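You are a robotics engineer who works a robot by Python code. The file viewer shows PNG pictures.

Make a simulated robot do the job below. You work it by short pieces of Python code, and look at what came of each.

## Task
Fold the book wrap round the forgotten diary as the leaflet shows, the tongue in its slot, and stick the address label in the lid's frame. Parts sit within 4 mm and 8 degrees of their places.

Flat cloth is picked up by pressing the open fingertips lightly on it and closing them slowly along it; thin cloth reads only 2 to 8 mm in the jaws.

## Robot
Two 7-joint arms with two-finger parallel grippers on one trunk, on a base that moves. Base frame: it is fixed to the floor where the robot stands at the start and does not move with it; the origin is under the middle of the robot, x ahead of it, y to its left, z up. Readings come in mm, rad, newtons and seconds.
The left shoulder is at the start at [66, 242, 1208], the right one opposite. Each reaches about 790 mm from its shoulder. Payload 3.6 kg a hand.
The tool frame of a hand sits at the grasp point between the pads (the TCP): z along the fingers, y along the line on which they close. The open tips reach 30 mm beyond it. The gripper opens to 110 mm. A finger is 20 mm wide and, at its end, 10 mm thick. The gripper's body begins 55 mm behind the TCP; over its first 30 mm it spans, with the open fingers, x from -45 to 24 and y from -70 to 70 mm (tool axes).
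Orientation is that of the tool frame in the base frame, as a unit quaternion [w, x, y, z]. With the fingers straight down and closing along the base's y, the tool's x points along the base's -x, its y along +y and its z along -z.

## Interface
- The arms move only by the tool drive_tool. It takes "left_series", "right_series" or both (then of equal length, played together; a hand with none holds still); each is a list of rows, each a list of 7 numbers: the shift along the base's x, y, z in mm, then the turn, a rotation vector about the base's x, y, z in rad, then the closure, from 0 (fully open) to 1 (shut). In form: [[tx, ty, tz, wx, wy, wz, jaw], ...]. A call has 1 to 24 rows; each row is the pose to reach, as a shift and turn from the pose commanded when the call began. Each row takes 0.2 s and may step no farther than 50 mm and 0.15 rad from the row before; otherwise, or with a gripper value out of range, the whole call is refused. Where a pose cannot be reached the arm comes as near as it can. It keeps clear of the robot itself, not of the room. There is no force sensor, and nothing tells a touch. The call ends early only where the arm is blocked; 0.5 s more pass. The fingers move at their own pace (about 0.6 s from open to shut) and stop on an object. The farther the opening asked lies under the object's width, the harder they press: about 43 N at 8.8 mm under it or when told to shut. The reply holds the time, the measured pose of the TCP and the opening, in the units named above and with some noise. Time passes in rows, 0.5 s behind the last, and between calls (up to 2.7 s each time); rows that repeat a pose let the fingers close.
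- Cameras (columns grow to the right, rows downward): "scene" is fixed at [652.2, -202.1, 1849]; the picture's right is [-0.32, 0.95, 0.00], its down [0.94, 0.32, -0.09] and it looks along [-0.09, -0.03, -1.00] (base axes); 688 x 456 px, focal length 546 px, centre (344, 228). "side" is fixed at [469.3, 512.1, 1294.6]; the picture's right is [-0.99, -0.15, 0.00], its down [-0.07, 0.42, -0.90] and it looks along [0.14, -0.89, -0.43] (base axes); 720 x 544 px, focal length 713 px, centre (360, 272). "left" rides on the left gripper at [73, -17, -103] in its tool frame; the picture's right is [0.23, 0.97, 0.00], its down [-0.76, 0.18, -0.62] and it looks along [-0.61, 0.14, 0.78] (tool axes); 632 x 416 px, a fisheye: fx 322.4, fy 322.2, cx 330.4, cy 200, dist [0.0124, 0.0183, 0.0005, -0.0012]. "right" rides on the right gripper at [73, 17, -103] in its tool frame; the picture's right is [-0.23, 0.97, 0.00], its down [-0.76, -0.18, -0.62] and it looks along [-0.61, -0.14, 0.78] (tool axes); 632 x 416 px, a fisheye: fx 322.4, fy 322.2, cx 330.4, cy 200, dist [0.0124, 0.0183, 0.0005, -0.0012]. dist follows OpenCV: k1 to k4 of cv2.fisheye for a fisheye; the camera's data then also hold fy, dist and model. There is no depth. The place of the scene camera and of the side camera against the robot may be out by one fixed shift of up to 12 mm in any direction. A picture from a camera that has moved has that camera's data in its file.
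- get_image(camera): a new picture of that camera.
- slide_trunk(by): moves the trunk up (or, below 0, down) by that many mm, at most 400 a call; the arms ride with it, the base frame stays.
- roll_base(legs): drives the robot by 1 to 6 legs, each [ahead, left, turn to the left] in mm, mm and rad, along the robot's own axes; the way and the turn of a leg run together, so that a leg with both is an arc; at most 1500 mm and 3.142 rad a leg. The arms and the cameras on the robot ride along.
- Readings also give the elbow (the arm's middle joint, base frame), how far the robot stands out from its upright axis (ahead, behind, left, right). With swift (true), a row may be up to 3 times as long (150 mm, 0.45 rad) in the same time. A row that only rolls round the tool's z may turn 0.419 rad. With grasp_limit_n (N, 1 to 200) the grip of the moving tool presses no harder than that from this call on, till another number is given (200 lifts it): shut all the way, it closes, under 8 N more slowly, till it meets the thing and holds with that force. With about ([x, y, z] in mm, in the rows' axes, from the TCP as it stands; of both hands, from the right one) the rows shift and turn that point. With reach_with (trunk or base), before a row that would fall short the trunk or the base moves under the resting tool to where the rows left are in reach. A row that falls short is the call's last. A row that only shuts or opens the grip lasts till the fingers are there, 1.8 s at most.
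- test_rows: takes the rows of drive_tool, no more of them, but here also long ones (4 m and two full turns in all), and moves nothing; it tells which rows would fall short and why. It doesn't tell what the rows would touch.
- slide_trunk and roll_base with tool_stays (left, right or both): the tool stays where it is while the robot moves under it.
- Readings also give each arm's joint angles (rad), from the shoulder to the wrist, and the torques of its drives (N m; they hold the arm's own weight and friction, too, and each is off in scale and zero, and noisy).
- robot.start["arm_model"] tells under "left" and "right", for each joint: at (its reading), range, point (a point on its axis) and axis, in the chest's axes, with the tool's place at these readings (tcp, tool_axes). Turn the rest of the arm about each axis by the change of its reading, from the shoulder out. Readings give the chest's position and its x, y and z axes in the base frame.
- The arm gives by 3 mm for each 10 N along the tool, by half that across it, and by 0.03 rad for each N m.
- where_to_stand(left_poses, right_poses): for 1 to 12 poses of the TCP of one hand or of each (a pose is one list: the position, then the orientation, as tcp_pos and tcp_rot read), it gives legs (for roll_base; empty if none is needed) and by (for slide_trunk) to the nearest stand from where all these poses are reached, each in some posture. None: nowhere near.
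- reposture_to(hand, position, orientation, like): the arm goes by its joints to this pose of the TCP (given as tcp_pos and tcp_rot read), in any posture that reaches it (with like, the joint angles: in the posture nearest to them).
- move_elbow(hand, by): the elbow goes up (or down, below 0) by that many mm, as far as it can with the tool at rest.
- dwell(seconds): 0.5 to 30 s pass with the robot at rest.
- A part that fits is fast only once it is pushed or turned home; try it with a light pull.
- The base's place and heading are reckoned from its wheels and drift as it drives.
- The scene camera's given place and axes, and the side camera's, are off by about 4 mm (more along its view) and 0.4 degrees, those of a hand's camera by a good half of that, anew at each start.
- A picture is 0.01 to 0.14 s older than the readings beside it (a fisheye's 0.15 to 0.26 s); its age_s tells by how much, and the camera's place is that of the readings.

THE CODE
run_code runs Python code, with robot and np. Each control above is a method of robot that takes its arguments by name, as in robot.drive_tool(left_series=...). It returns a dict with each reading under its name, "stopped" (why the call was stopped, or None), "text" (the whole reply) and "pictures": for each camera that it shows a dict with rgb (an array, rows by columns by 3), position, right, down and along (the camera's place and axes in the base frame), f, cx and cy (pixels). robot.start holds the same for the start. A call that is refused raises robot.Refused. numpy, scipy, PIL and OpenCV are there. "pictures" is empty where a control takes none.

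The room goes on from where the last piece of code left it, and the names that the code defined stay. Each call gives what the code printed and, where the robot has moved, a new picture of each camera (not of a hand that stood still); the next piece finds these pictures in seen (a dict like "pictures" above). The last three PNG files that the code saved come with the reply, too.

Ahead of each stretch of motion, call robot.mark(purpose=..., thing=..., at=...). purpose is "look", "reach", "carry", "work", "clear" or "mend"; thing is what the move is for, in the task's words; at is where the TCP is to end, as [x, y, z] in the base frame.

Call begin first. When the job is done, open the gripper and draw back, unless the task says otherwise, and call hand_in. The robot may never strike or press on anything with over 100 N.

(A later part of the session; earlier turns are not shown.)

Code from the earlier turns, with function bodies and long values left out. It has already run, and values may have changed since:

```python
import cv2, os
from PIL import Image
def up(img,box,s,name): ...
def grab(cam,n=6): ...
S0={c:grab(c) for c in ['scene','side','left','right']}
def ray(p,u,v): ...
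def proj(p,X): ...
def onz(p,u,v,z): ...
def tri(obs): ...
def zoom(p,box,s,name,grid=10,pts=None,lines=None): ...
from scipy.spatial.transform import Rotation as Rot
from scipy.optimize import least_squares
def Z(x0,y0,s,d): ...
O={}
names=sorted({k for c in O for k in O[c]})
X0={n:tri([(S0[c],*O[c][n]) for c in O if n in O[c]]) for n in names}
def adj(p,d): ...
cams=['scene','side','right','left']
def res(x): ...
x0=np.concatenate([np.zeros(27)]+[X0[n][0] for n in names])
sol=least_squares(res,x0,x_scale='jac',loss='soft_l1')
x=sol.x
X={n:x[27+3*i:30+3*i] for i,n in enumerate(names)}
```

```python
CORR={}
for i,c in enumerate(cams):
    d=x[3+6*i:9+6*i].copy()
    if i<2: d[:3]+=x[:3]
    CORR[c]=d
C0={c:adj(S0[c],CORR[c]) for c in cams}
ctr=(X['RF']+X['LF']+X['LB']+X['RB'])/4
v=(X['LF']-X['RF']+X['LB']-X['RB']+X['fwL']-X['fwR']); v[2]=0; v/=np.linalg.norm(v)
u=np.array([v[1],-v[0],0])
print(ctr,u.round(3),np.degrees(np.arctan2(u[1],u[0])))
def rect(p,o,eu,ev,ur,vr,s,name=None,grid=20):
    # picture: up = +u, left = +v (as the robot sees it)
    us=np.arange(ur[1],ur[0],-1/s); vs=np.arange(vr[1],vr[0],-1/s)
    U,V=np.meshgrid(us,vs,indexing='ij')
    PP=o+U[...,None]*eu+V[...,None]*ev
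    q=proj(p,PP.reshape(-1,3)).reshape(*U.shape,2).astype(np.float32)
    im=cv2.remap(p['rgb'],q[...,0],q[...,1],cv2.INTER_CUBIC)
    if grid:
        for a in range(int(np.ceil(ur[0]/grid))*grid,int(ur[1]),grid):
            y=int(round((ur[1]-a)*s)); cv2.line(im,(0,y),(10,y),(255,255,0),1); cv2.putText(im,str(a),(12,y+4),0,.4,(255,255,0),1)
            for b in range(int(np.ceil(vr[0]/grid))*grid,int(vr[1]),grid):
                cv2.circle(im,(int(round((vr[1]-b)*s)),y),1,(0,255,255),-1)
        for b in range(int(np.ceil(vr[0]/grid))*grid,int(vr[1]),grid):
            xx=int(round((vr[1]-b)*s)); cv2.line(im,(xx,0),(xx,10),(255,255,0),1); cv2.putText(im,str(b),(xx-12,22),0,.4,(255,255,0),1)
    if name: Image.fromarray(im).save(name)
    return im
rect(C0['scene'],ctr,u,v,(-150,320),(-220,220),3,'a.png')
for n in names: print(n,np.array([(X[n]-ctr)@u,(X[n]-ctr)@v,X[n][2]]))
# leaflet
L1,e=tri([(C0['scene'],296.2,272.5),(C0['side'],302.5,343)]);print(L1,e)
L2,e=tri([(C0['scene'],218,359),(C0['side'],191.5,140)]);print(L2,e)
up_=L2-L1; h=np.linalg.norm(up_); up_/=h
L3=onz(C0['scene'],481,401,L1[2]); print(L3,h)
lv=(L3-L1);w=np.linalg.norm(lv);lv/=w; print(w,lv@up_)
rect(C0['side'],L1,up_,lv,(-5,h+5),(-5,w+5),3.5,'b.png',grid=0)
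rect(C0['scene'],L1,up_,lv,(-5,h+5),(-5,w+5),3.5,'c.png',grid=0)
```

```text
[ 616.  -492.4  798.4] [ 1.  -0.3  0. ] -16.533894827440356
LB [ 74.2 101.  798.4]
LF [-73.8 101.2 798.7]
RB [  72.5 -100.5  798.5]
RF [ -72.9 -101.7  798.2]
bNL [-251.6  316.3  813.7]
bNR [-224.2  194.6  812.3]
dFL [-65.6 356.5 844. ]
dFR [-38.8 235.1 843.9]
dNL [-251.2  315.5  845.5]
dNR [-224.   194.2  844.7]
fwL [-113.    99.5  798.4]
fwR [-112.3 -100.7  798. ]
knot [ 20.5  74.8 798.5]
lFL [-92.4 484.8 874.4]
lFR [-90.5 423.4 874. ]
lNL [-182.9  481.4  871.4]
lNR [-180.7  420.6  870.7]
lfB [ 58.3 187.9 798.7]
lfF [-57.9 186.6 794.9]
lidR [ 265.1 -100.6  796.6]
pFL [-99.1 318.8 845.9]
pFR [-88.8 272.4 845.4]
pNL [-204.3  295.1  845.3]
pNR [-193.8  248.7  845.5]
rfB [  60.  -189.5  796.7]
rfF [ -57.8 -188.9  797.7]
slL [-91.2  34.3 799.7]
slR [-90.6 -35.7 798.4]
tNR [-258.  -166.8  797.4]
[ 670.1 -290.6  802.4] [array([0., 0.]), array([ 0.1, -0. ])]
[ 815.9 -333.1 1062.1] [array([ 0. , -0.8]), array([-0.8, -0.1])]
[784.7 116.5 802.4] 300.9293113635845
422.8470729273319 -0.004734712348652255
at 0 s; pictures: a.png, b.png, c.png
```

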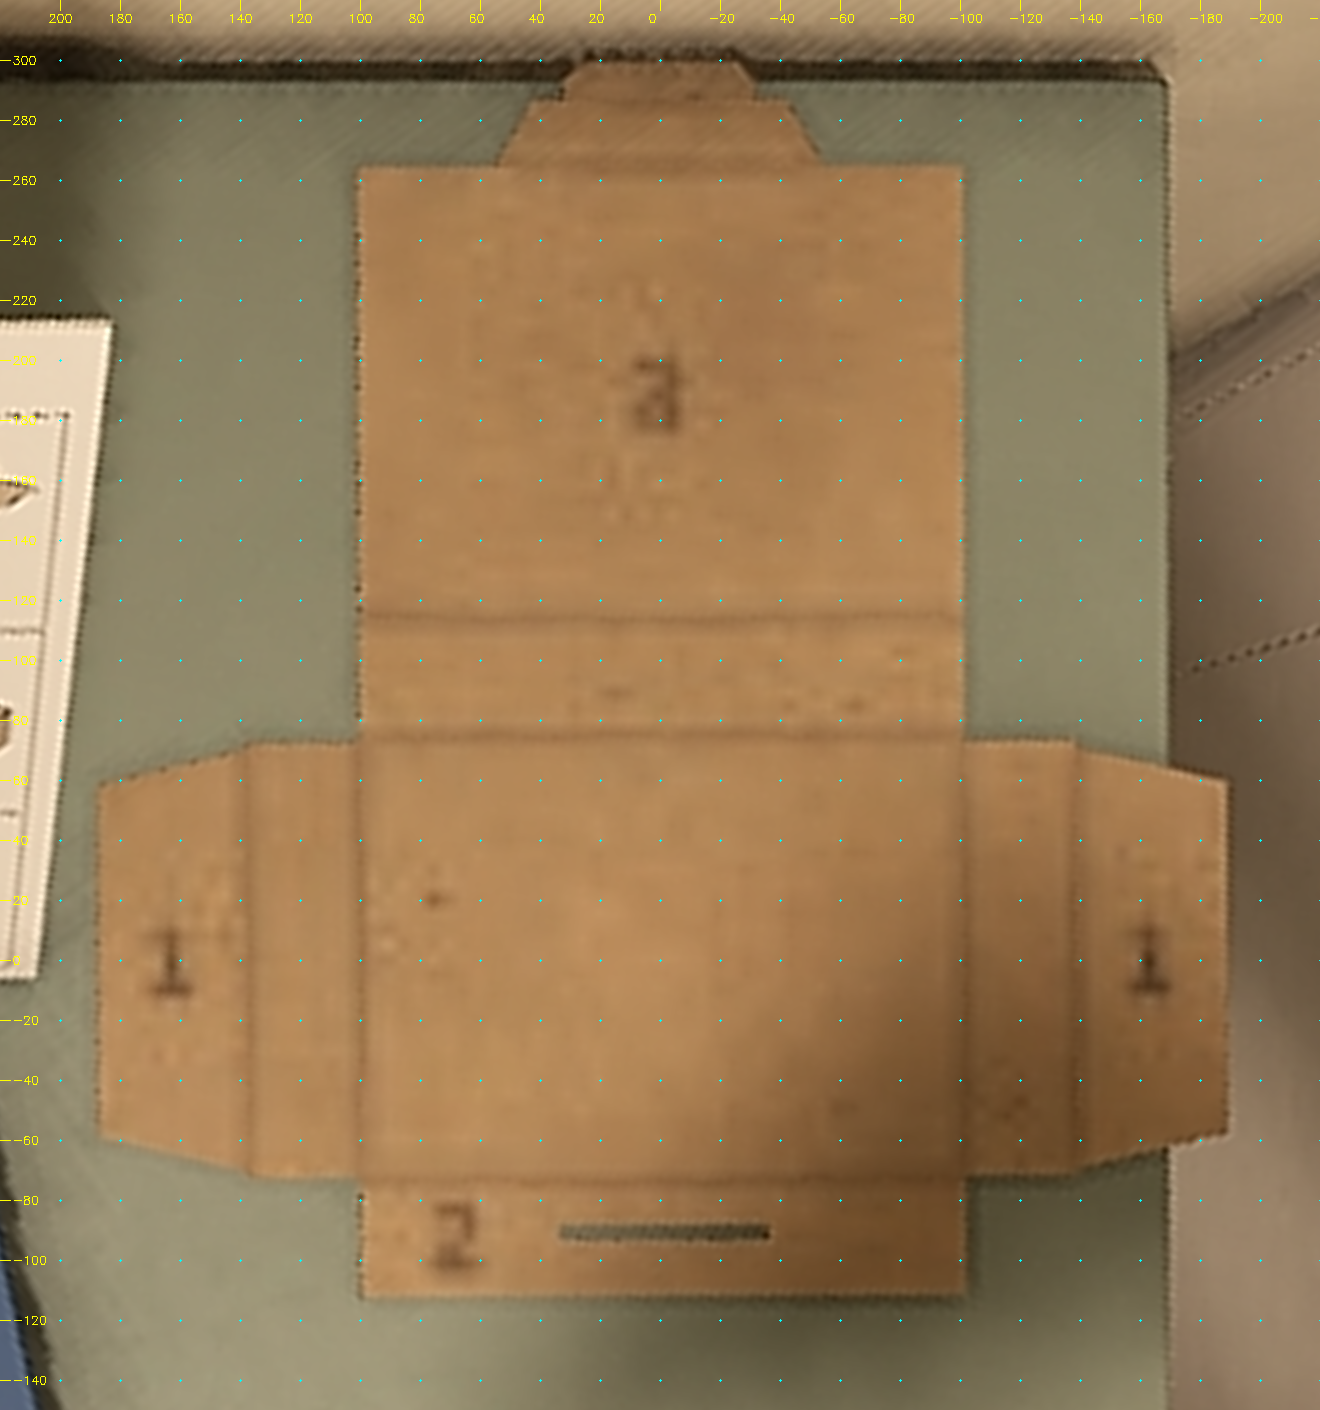

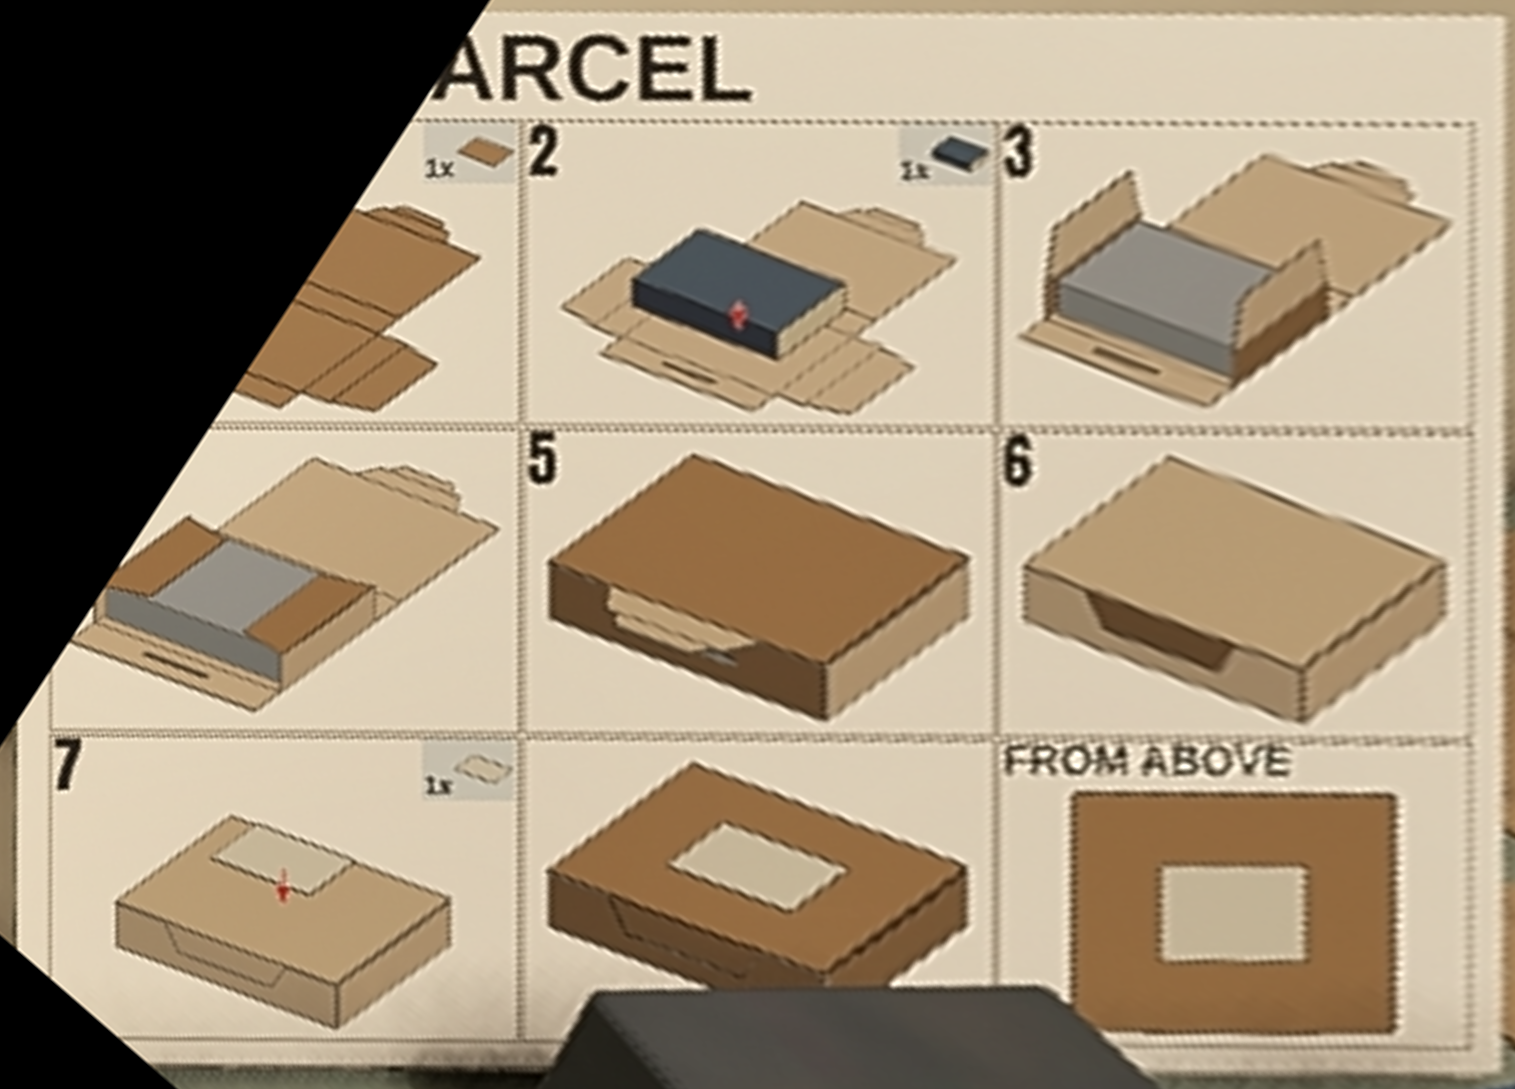

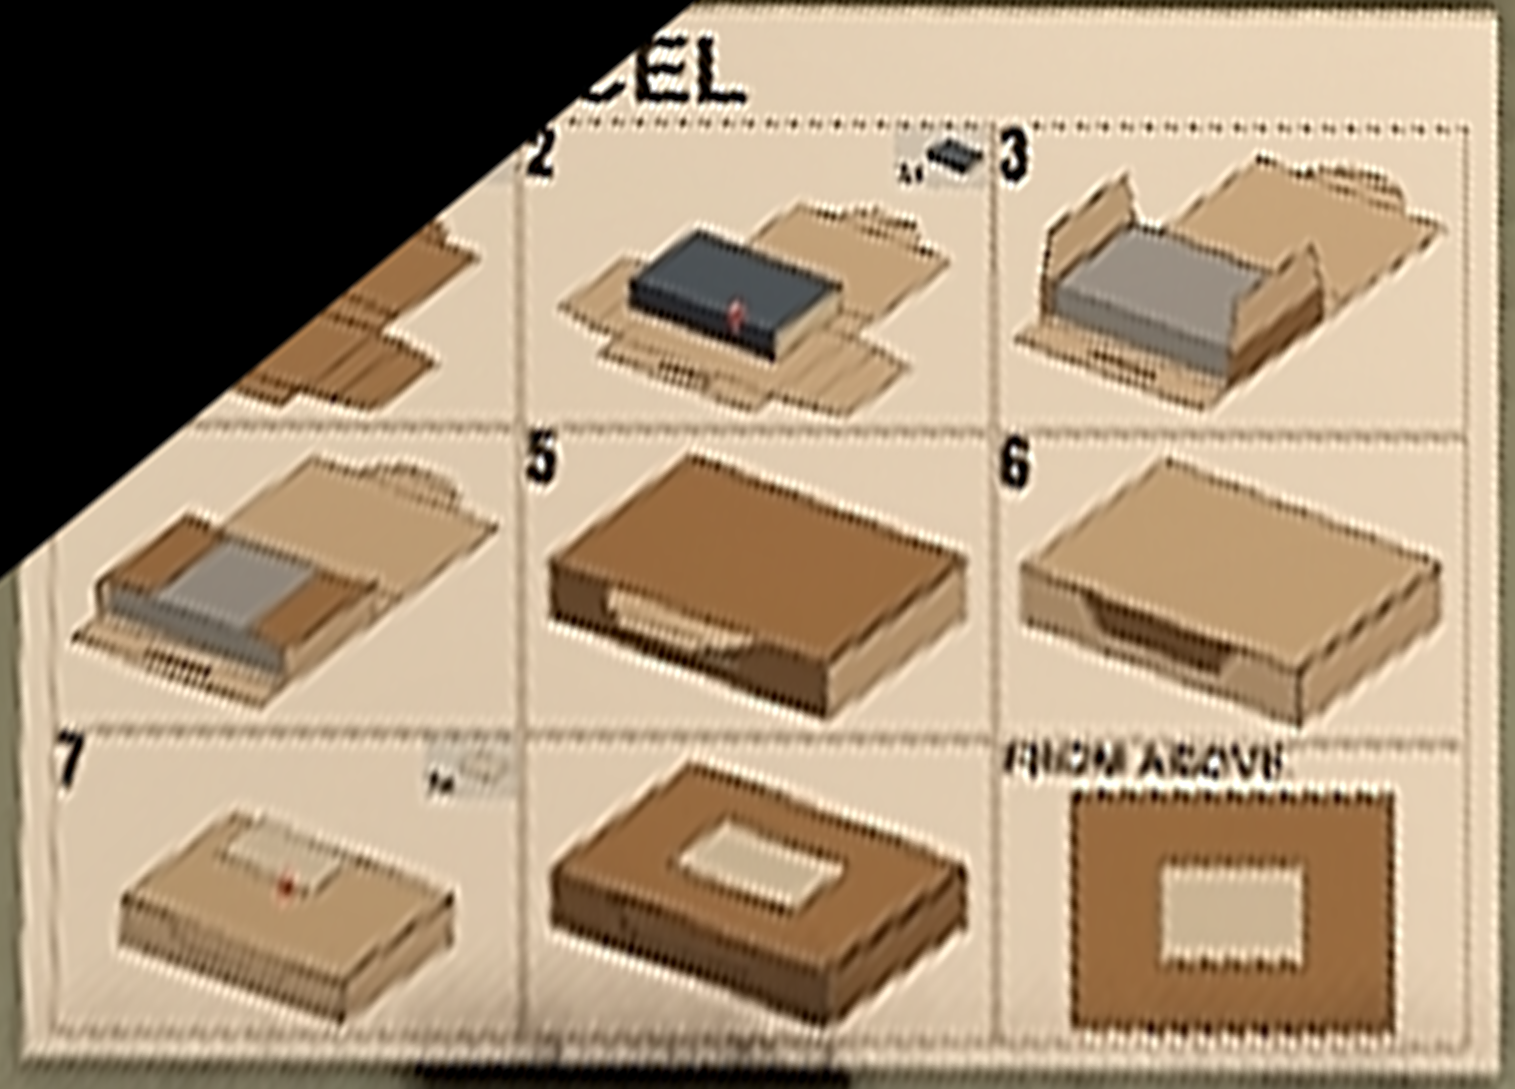

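```python
zoom(S0['scene'],(0,0,400,330),3.5,'a.png',grid=20)
zoom(S0['side'],(230,0,720,544),2.4,'b.png',grid=20)
zoom(S0['right'],(0,0,632,416),2.2,'c.png',grid=20)
U=u.copy();V=v.copy();O0=np.array([ctr[0],ctr[1],0])-0.5*V
def W(a,b,z): return O0+a*U+b*V+np.array([0,0,z])
def w(Xp): Xp=np.array(Xp,float); return np.array([(Xp-O0)@U,(Xp-O0)@V,Xp[2]])
print(w([0,0,0]),w(robot.start['right_elbow']),w(robot.start['right_tcp_pos']),w(robot.start['left_tcp_pos']))
for c in cams: print(c,w(C0[c]['position']))
```

```text
[-730.6  297.2    0. ] [-427.  -178.1 1228.3] [-308.5   64.2 1145.6] [-392.2  379.1 1144.6]
scene [ -48.4  290.5 1849.9]
side [-428.   921.2 1297. ]
right [-383.6   58.7 1247.7]
left [-453.9  343.7 1248.2]
at 0 s; pictures: a.png, b.png, c.png
```

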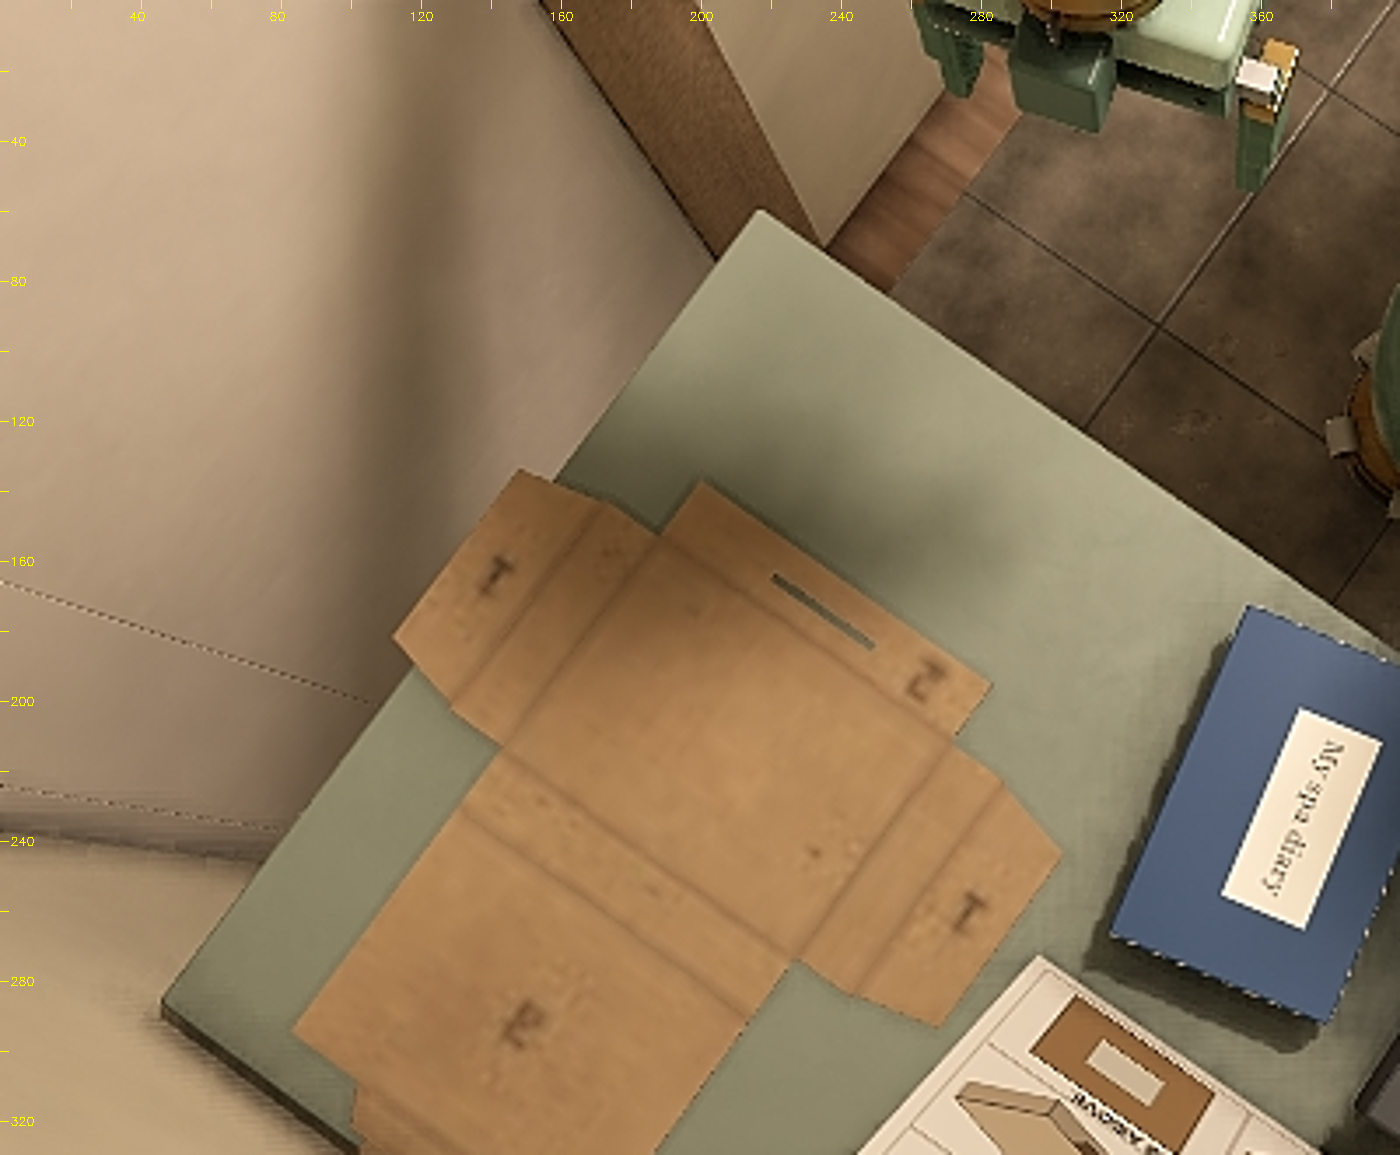

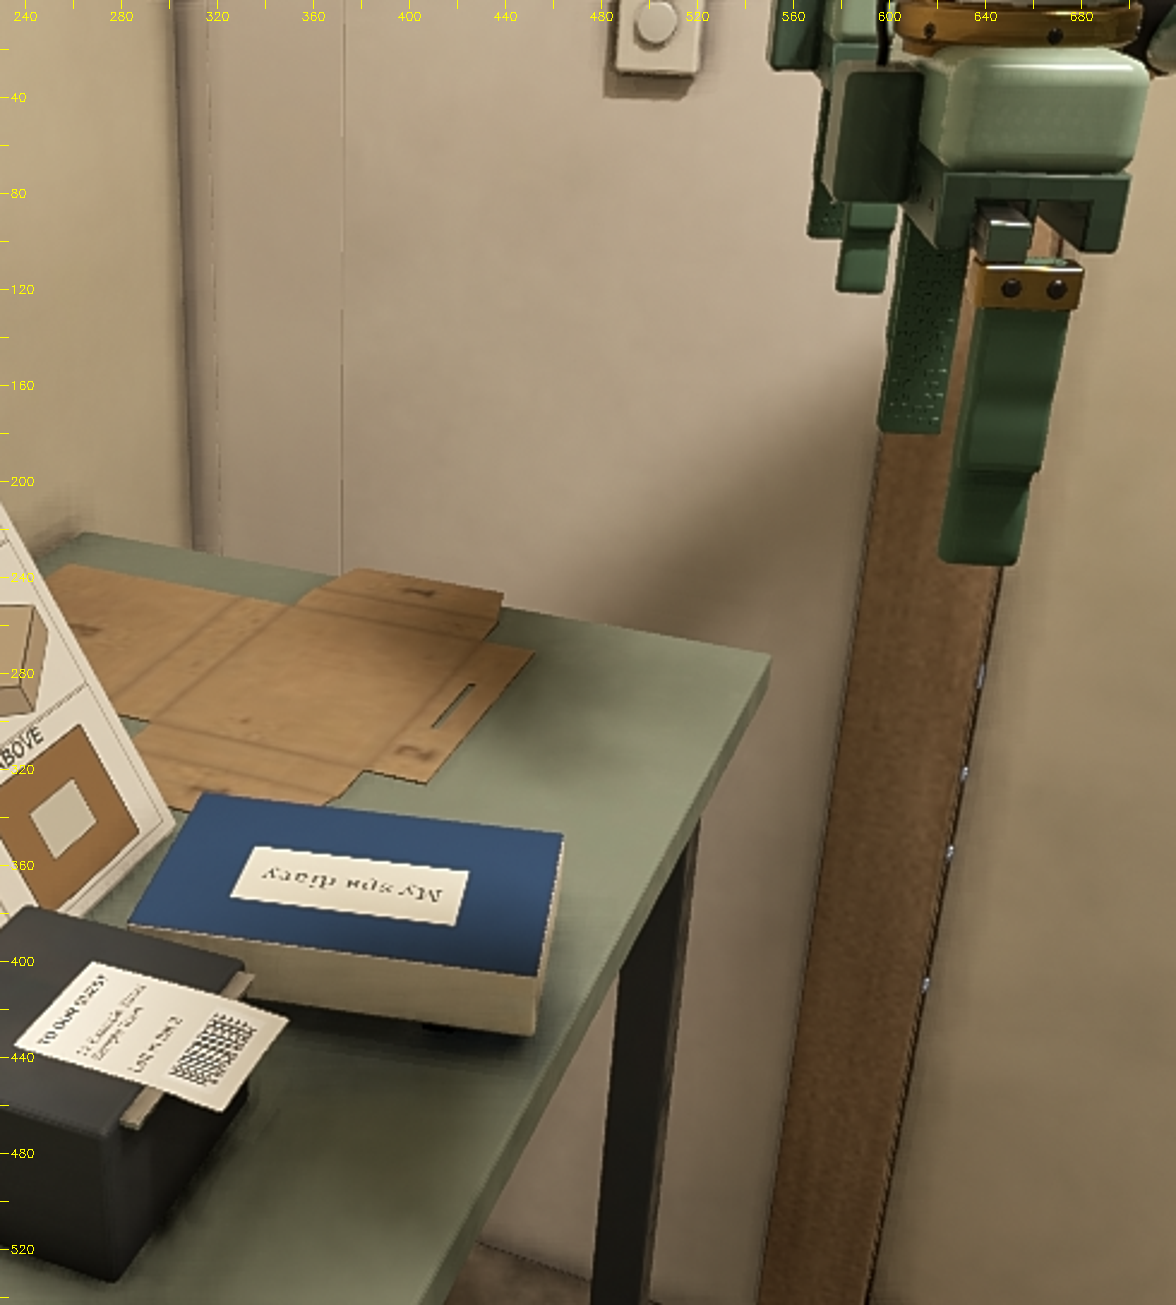

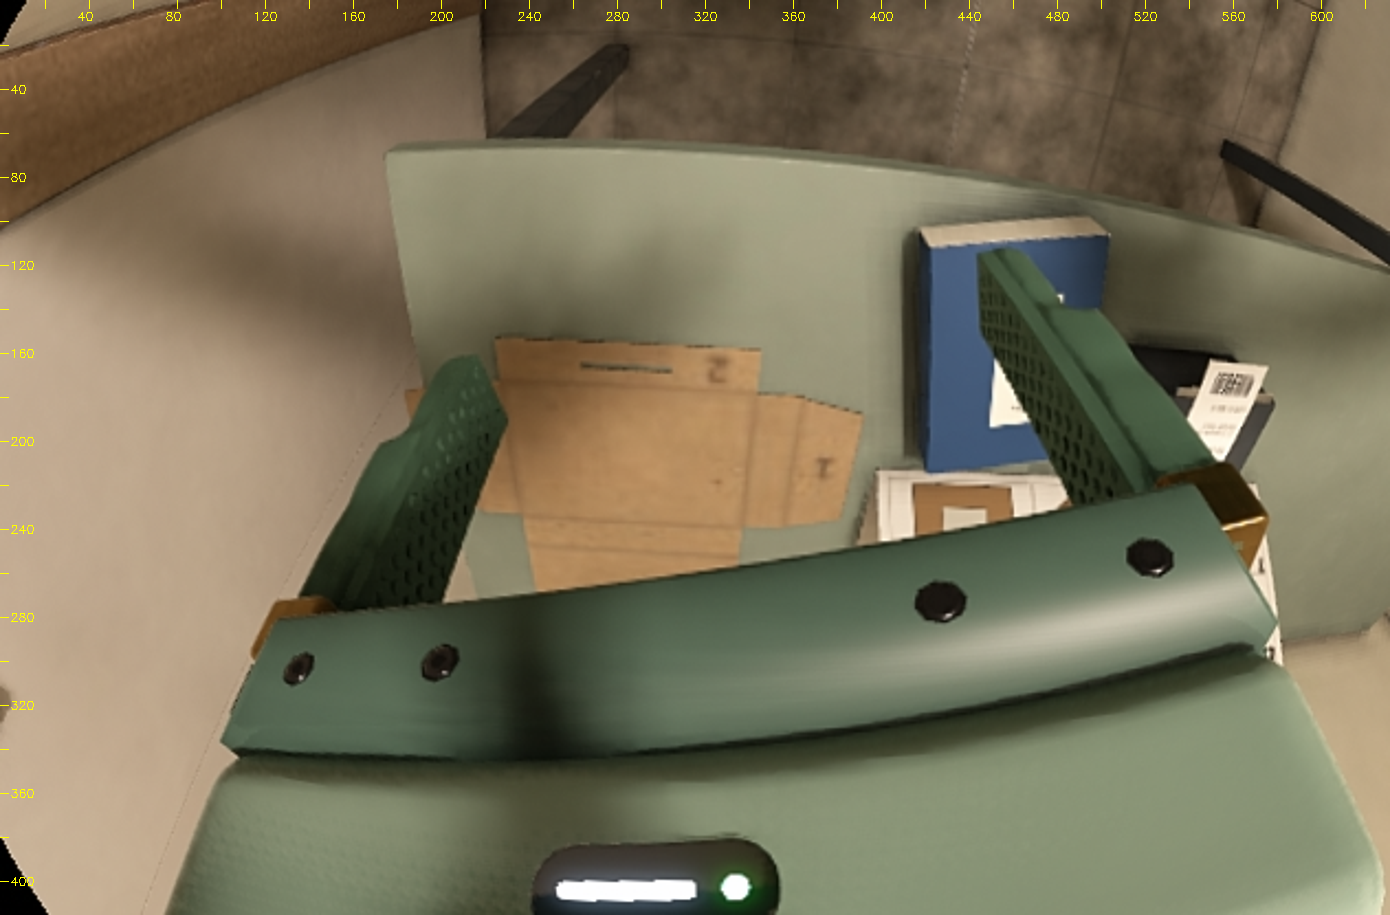

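```python
print('floor pts',w(onz(C0['scene'],235,69,0)),w(onz(C0['scene'],270,25,0)),w(onz(C0['scene'],290,33,0)),w(onz(C0['scene'],255,82,0)))
print(w(onz(C0['right'],219,10,0)),w(onz(C0['right'],220,60,0)),w(onz(C0['side'],430,516,0)),w(onz(C0['side'],475,532,0)))
print('leg',w(onz(C0['right'],281,23,0)),w(onz(C0['right'],556,68,0)))
def onplane(p,uu,vv,o,n):
    d=ray(p,uu,vv); return p['position']+d*((o-p['position'])@n)/(d@n)
print('corner',w(tri([(C0['scene'],46,287),(C0['side'],264,221.5)])[0]))
for vv in (-450,-500,-550):
    print(vv,[w(onplane(C0['scene'],a,b,W(0,vv,0),V)) for a,b in [(0,240),(74,246),(0,166),(155,0),(200,0)]])
    print(vv,[w(onplane(C0['side'],a,b,W(0,vv,0),V)) for a,b in [(302,0),(308,220),(372,100),(595,180),(646,240),(503,10)]])
# finger shape
def Rq(q): return Rot.from_quat([q[1],q[2],q[3],q[0]]).as_matrix()
Rl=Rq(robot.start['left_tcp_rot']); Pl=np.array(robot.start['left_tcp_pos'])
def fbox(P,R,y0,y1,z0,z1,xw=10):
    Ls=[]
    for z in (z0,z1):
        Ls.append([P+R@np.array(a) for a in [(-xw,y0,z),(xw,y0,z),(xw,y1,z),(-xw,y1,z),(-xw,y0,z)]])
    for xx in(-xw,xw):
        for y in (y0,y1): Ls.append([P+R@np.array((xx,y,z0)),P+R@np.array((xx,y,z1))])
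    return Ls
Ls=fbox(Pl,Rl,55,65,0,30)+fbox(Pl,Rl,-55,-65,0,30)
zoom(C0['side'],(540,0,720,250),5,'a.png',lines=Ls)
zoom(C0['left'],(40,80,580,330),2.8,'b.png',lines=Ls)
Rr=Rq(robot.start['right_tcp_rot']); Pr=np.array(robot.start['right_tcp_pos'])
zoom(C0['right'],(90,90,600,350),2.8,'c.png',lines=fbox(Pr,Rr,55,65,0,30)+fbox(Pr,Rr,-55,-65,0,30))
```

```text
floor pts [-424.4 -443.3    0. ] [-624.8 -437.8    0. ] [-641.9 -363.1    0. ] [-427.1 -358.5    0. ]
[-271.5 -355.3    0. ] [ -69.4 -362.6    0. ] [ -12.8 -359.7    0. ] [-128.7 -356.9    0. ]
leg [-216.  -116.7    0. ] [-201.2 1069.1    0. ]
corner [ 295.2 -167.9  794. ]
-450 [array([ 361.5, -450. ,  517.6]), array([ 353.2, -450. ,  160.2]), array([ 182., -450.,  697.]), array([-324. , -450. ,  621.1]), array([-429.8, -450. ,  459. ])]
-450 [array([ 354.6, -450. , 1175.3]), array([ 357.4, -450. ,  688.4]), array([ 193.9, -450. ,  984.3]), array([-274.2, -450. ,  874.7]), array([-383. , -450. ,  770.4]), array([ -69.3, -450. , 1172.2])]
-500 [array([ 389.1, -500. ,  427.7]), array([ 380.3, -500. ,   46.1]), array([ 197.5, -500. ,  619.2]), array([-342.6, -500. ,  538.1]), array([-455.5, -500. ,  365. ])]
-500 [array([ 383.1, -500. , 1170.8]), array([ 386.1, -500. ,  666.2]), array([ 216.6, -500. ,  972.9]), array([-268.6, -500. ,  859.3]), array([-381.3, -500. ,  751.1]), array([ -56.2, -500. , 1167.7])]
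-550 [array([ 416.8, -550. ,  337.7]), array([ 407.4, -550. ,  -68. ]), array([ 213.1, -550. ,  541.3]), array([-361.2, -550. ,  455.2]), array([-481.3, -550. ,  271.1])]
-550 [array([ 411.6, -550. , 1166.4]), array([ 414.7, -550. ,  644. ]), array([ 239.3, -550. ,  961.5]), array([-263. , -550. ,  843.9]), array([-379.7, -550. ,  731.9]), array([ -43.2, -550. , 1163.1])]
at 0 s; pictures: a.png, b.png, c.png
```

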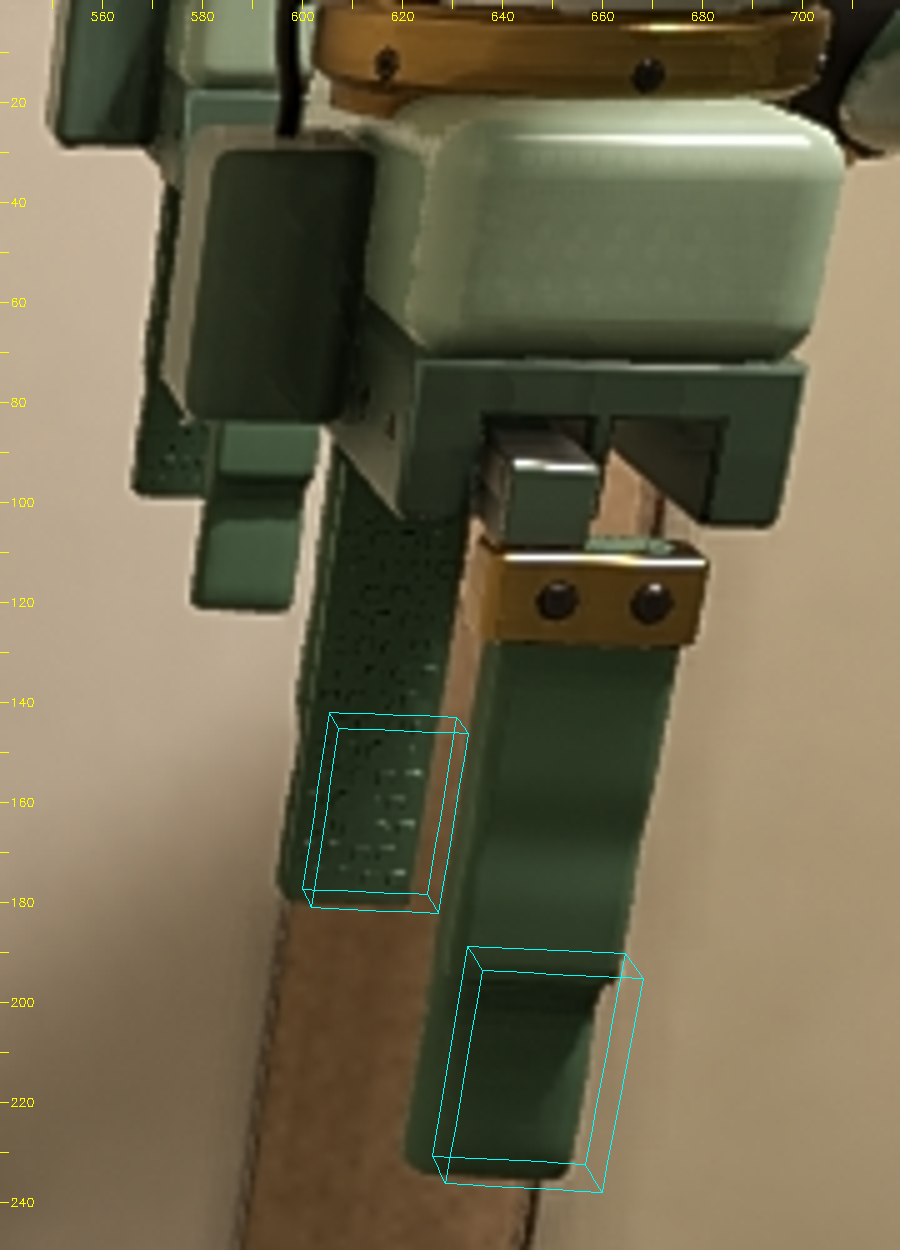

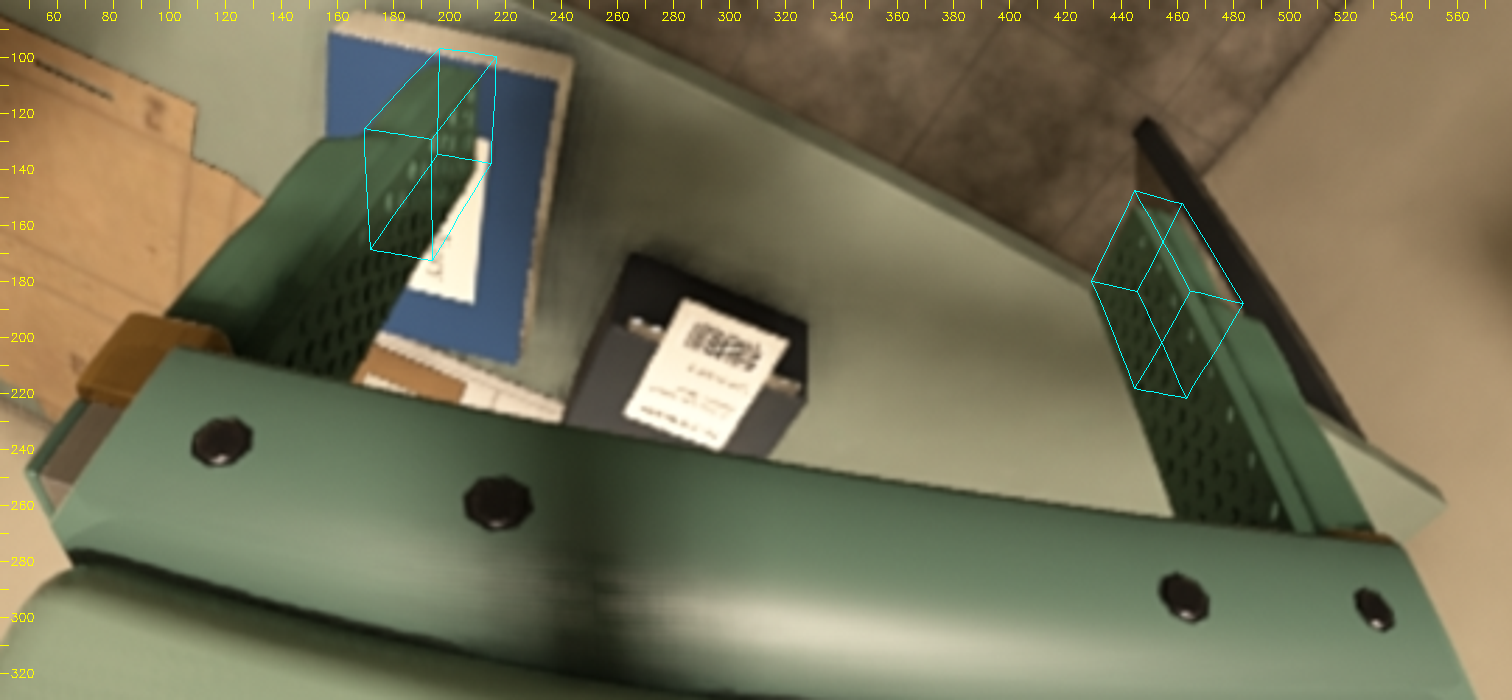

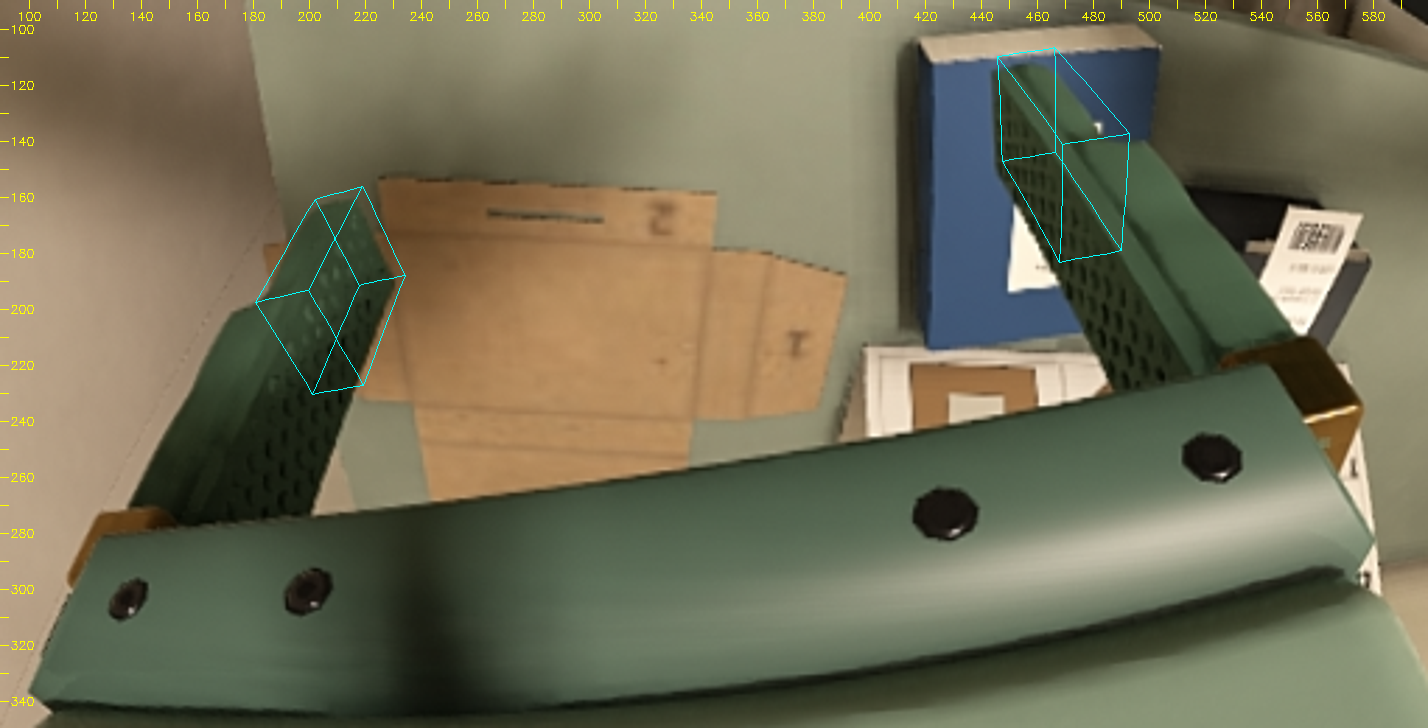

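```python
def circ(c,r,z): return [[c[0]+r*np.cos(t),c[1]+r*np.sin(t),z] for t in np.linspace(0,2*np.pi,25)]
zoom(C0['scene'],(360,0,688,220),4.2,'a.png',grid=20,lines=[circ((0,0),270,60),circ((0,0),200,400),circ((0,0),150,800)])
zoom(C0['scene'],(360,0,688,220),4.2,'b.png',grid=20)
AM=robot.start['arm_model']
def fk(hand,q,chest=None,full=False):
    m=AM[hand]; R=np.eye(3); t=np.zeros(3); pts=[]
    for i in range(7):
        a=np.array(m['axis'][i]);a/=np.linalg.norm(a); p=np.array(m['point'][i])
        pts.append(R@p+t)
        Ri=Rot.from_rotvec(a*(q[i]-m['at'][i])).as_matrix()
        t=R@(p-Ri@p)+t; R=R@Ri
    P=R@np.array(m['tcp'])+t; Rt=R@np.array(m['tool_axes']).T
    if chest is not None:
        cp,cR=chest; P=cp+cR@P; Rt=cR@Rt; pts=[cp+cR@a for a in pts]
    return (P,Rt,np.array(pts)) if full else (P,Rt)
def chest_of(r): return np.array(r['chest position']),np.array(r['chest axes']).T
for h in ['left','right']:
    P_,R_,pts=fk(h,robot.start[h+'_joint angles'],chest_of(robot.start),True); print(P_,R_.round(3),pts)
    print(np.linalg.norm(pts[3]-pts[1]),np.linalg.norm(pts[5]-pts[3]),np.linalg.norm(P_-pts[5]))
```

```text
[ 347.4  -16.5 1146.4] [[-1.  0.  0.]
 [ 0.  1.  0.]
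 [-0.  0. -1.]] [[  65.8  174.6 1208.6]
 [  65.8  242.6 1208.6]
 [ 146.4  260.  1252.8]
 [ 340.3  272.1 1356.8]
 [ 360.   177.4 1359.4]
 [ 347.3  -16.6 1336.4]
 [ 347.3  -16.6 1281.3]]
313.3775466775997 289.5173901458644 189.96309368036358
[ 338.  -342.9 1146.2] [[-1. -0. -0.]
 [-0.  1. -0.]
 [ 0. -0. -1.]] [[  65.8 -172.8 1208.5]
 [  65.8 -240.8 1208.6]
 [  85.2 -332.3 1210.8]
 [ 155.8 -540.2 1229. ]
 [ 227.9 -490.  1269.2]
 [ 338.1 -342.6 1336.2]
 [ 338.1 -342.6 1281.2]]
313.3312011731046 289.44081308008225 189.98920356129094
at 0 s; pictures: a.png, b.png
```

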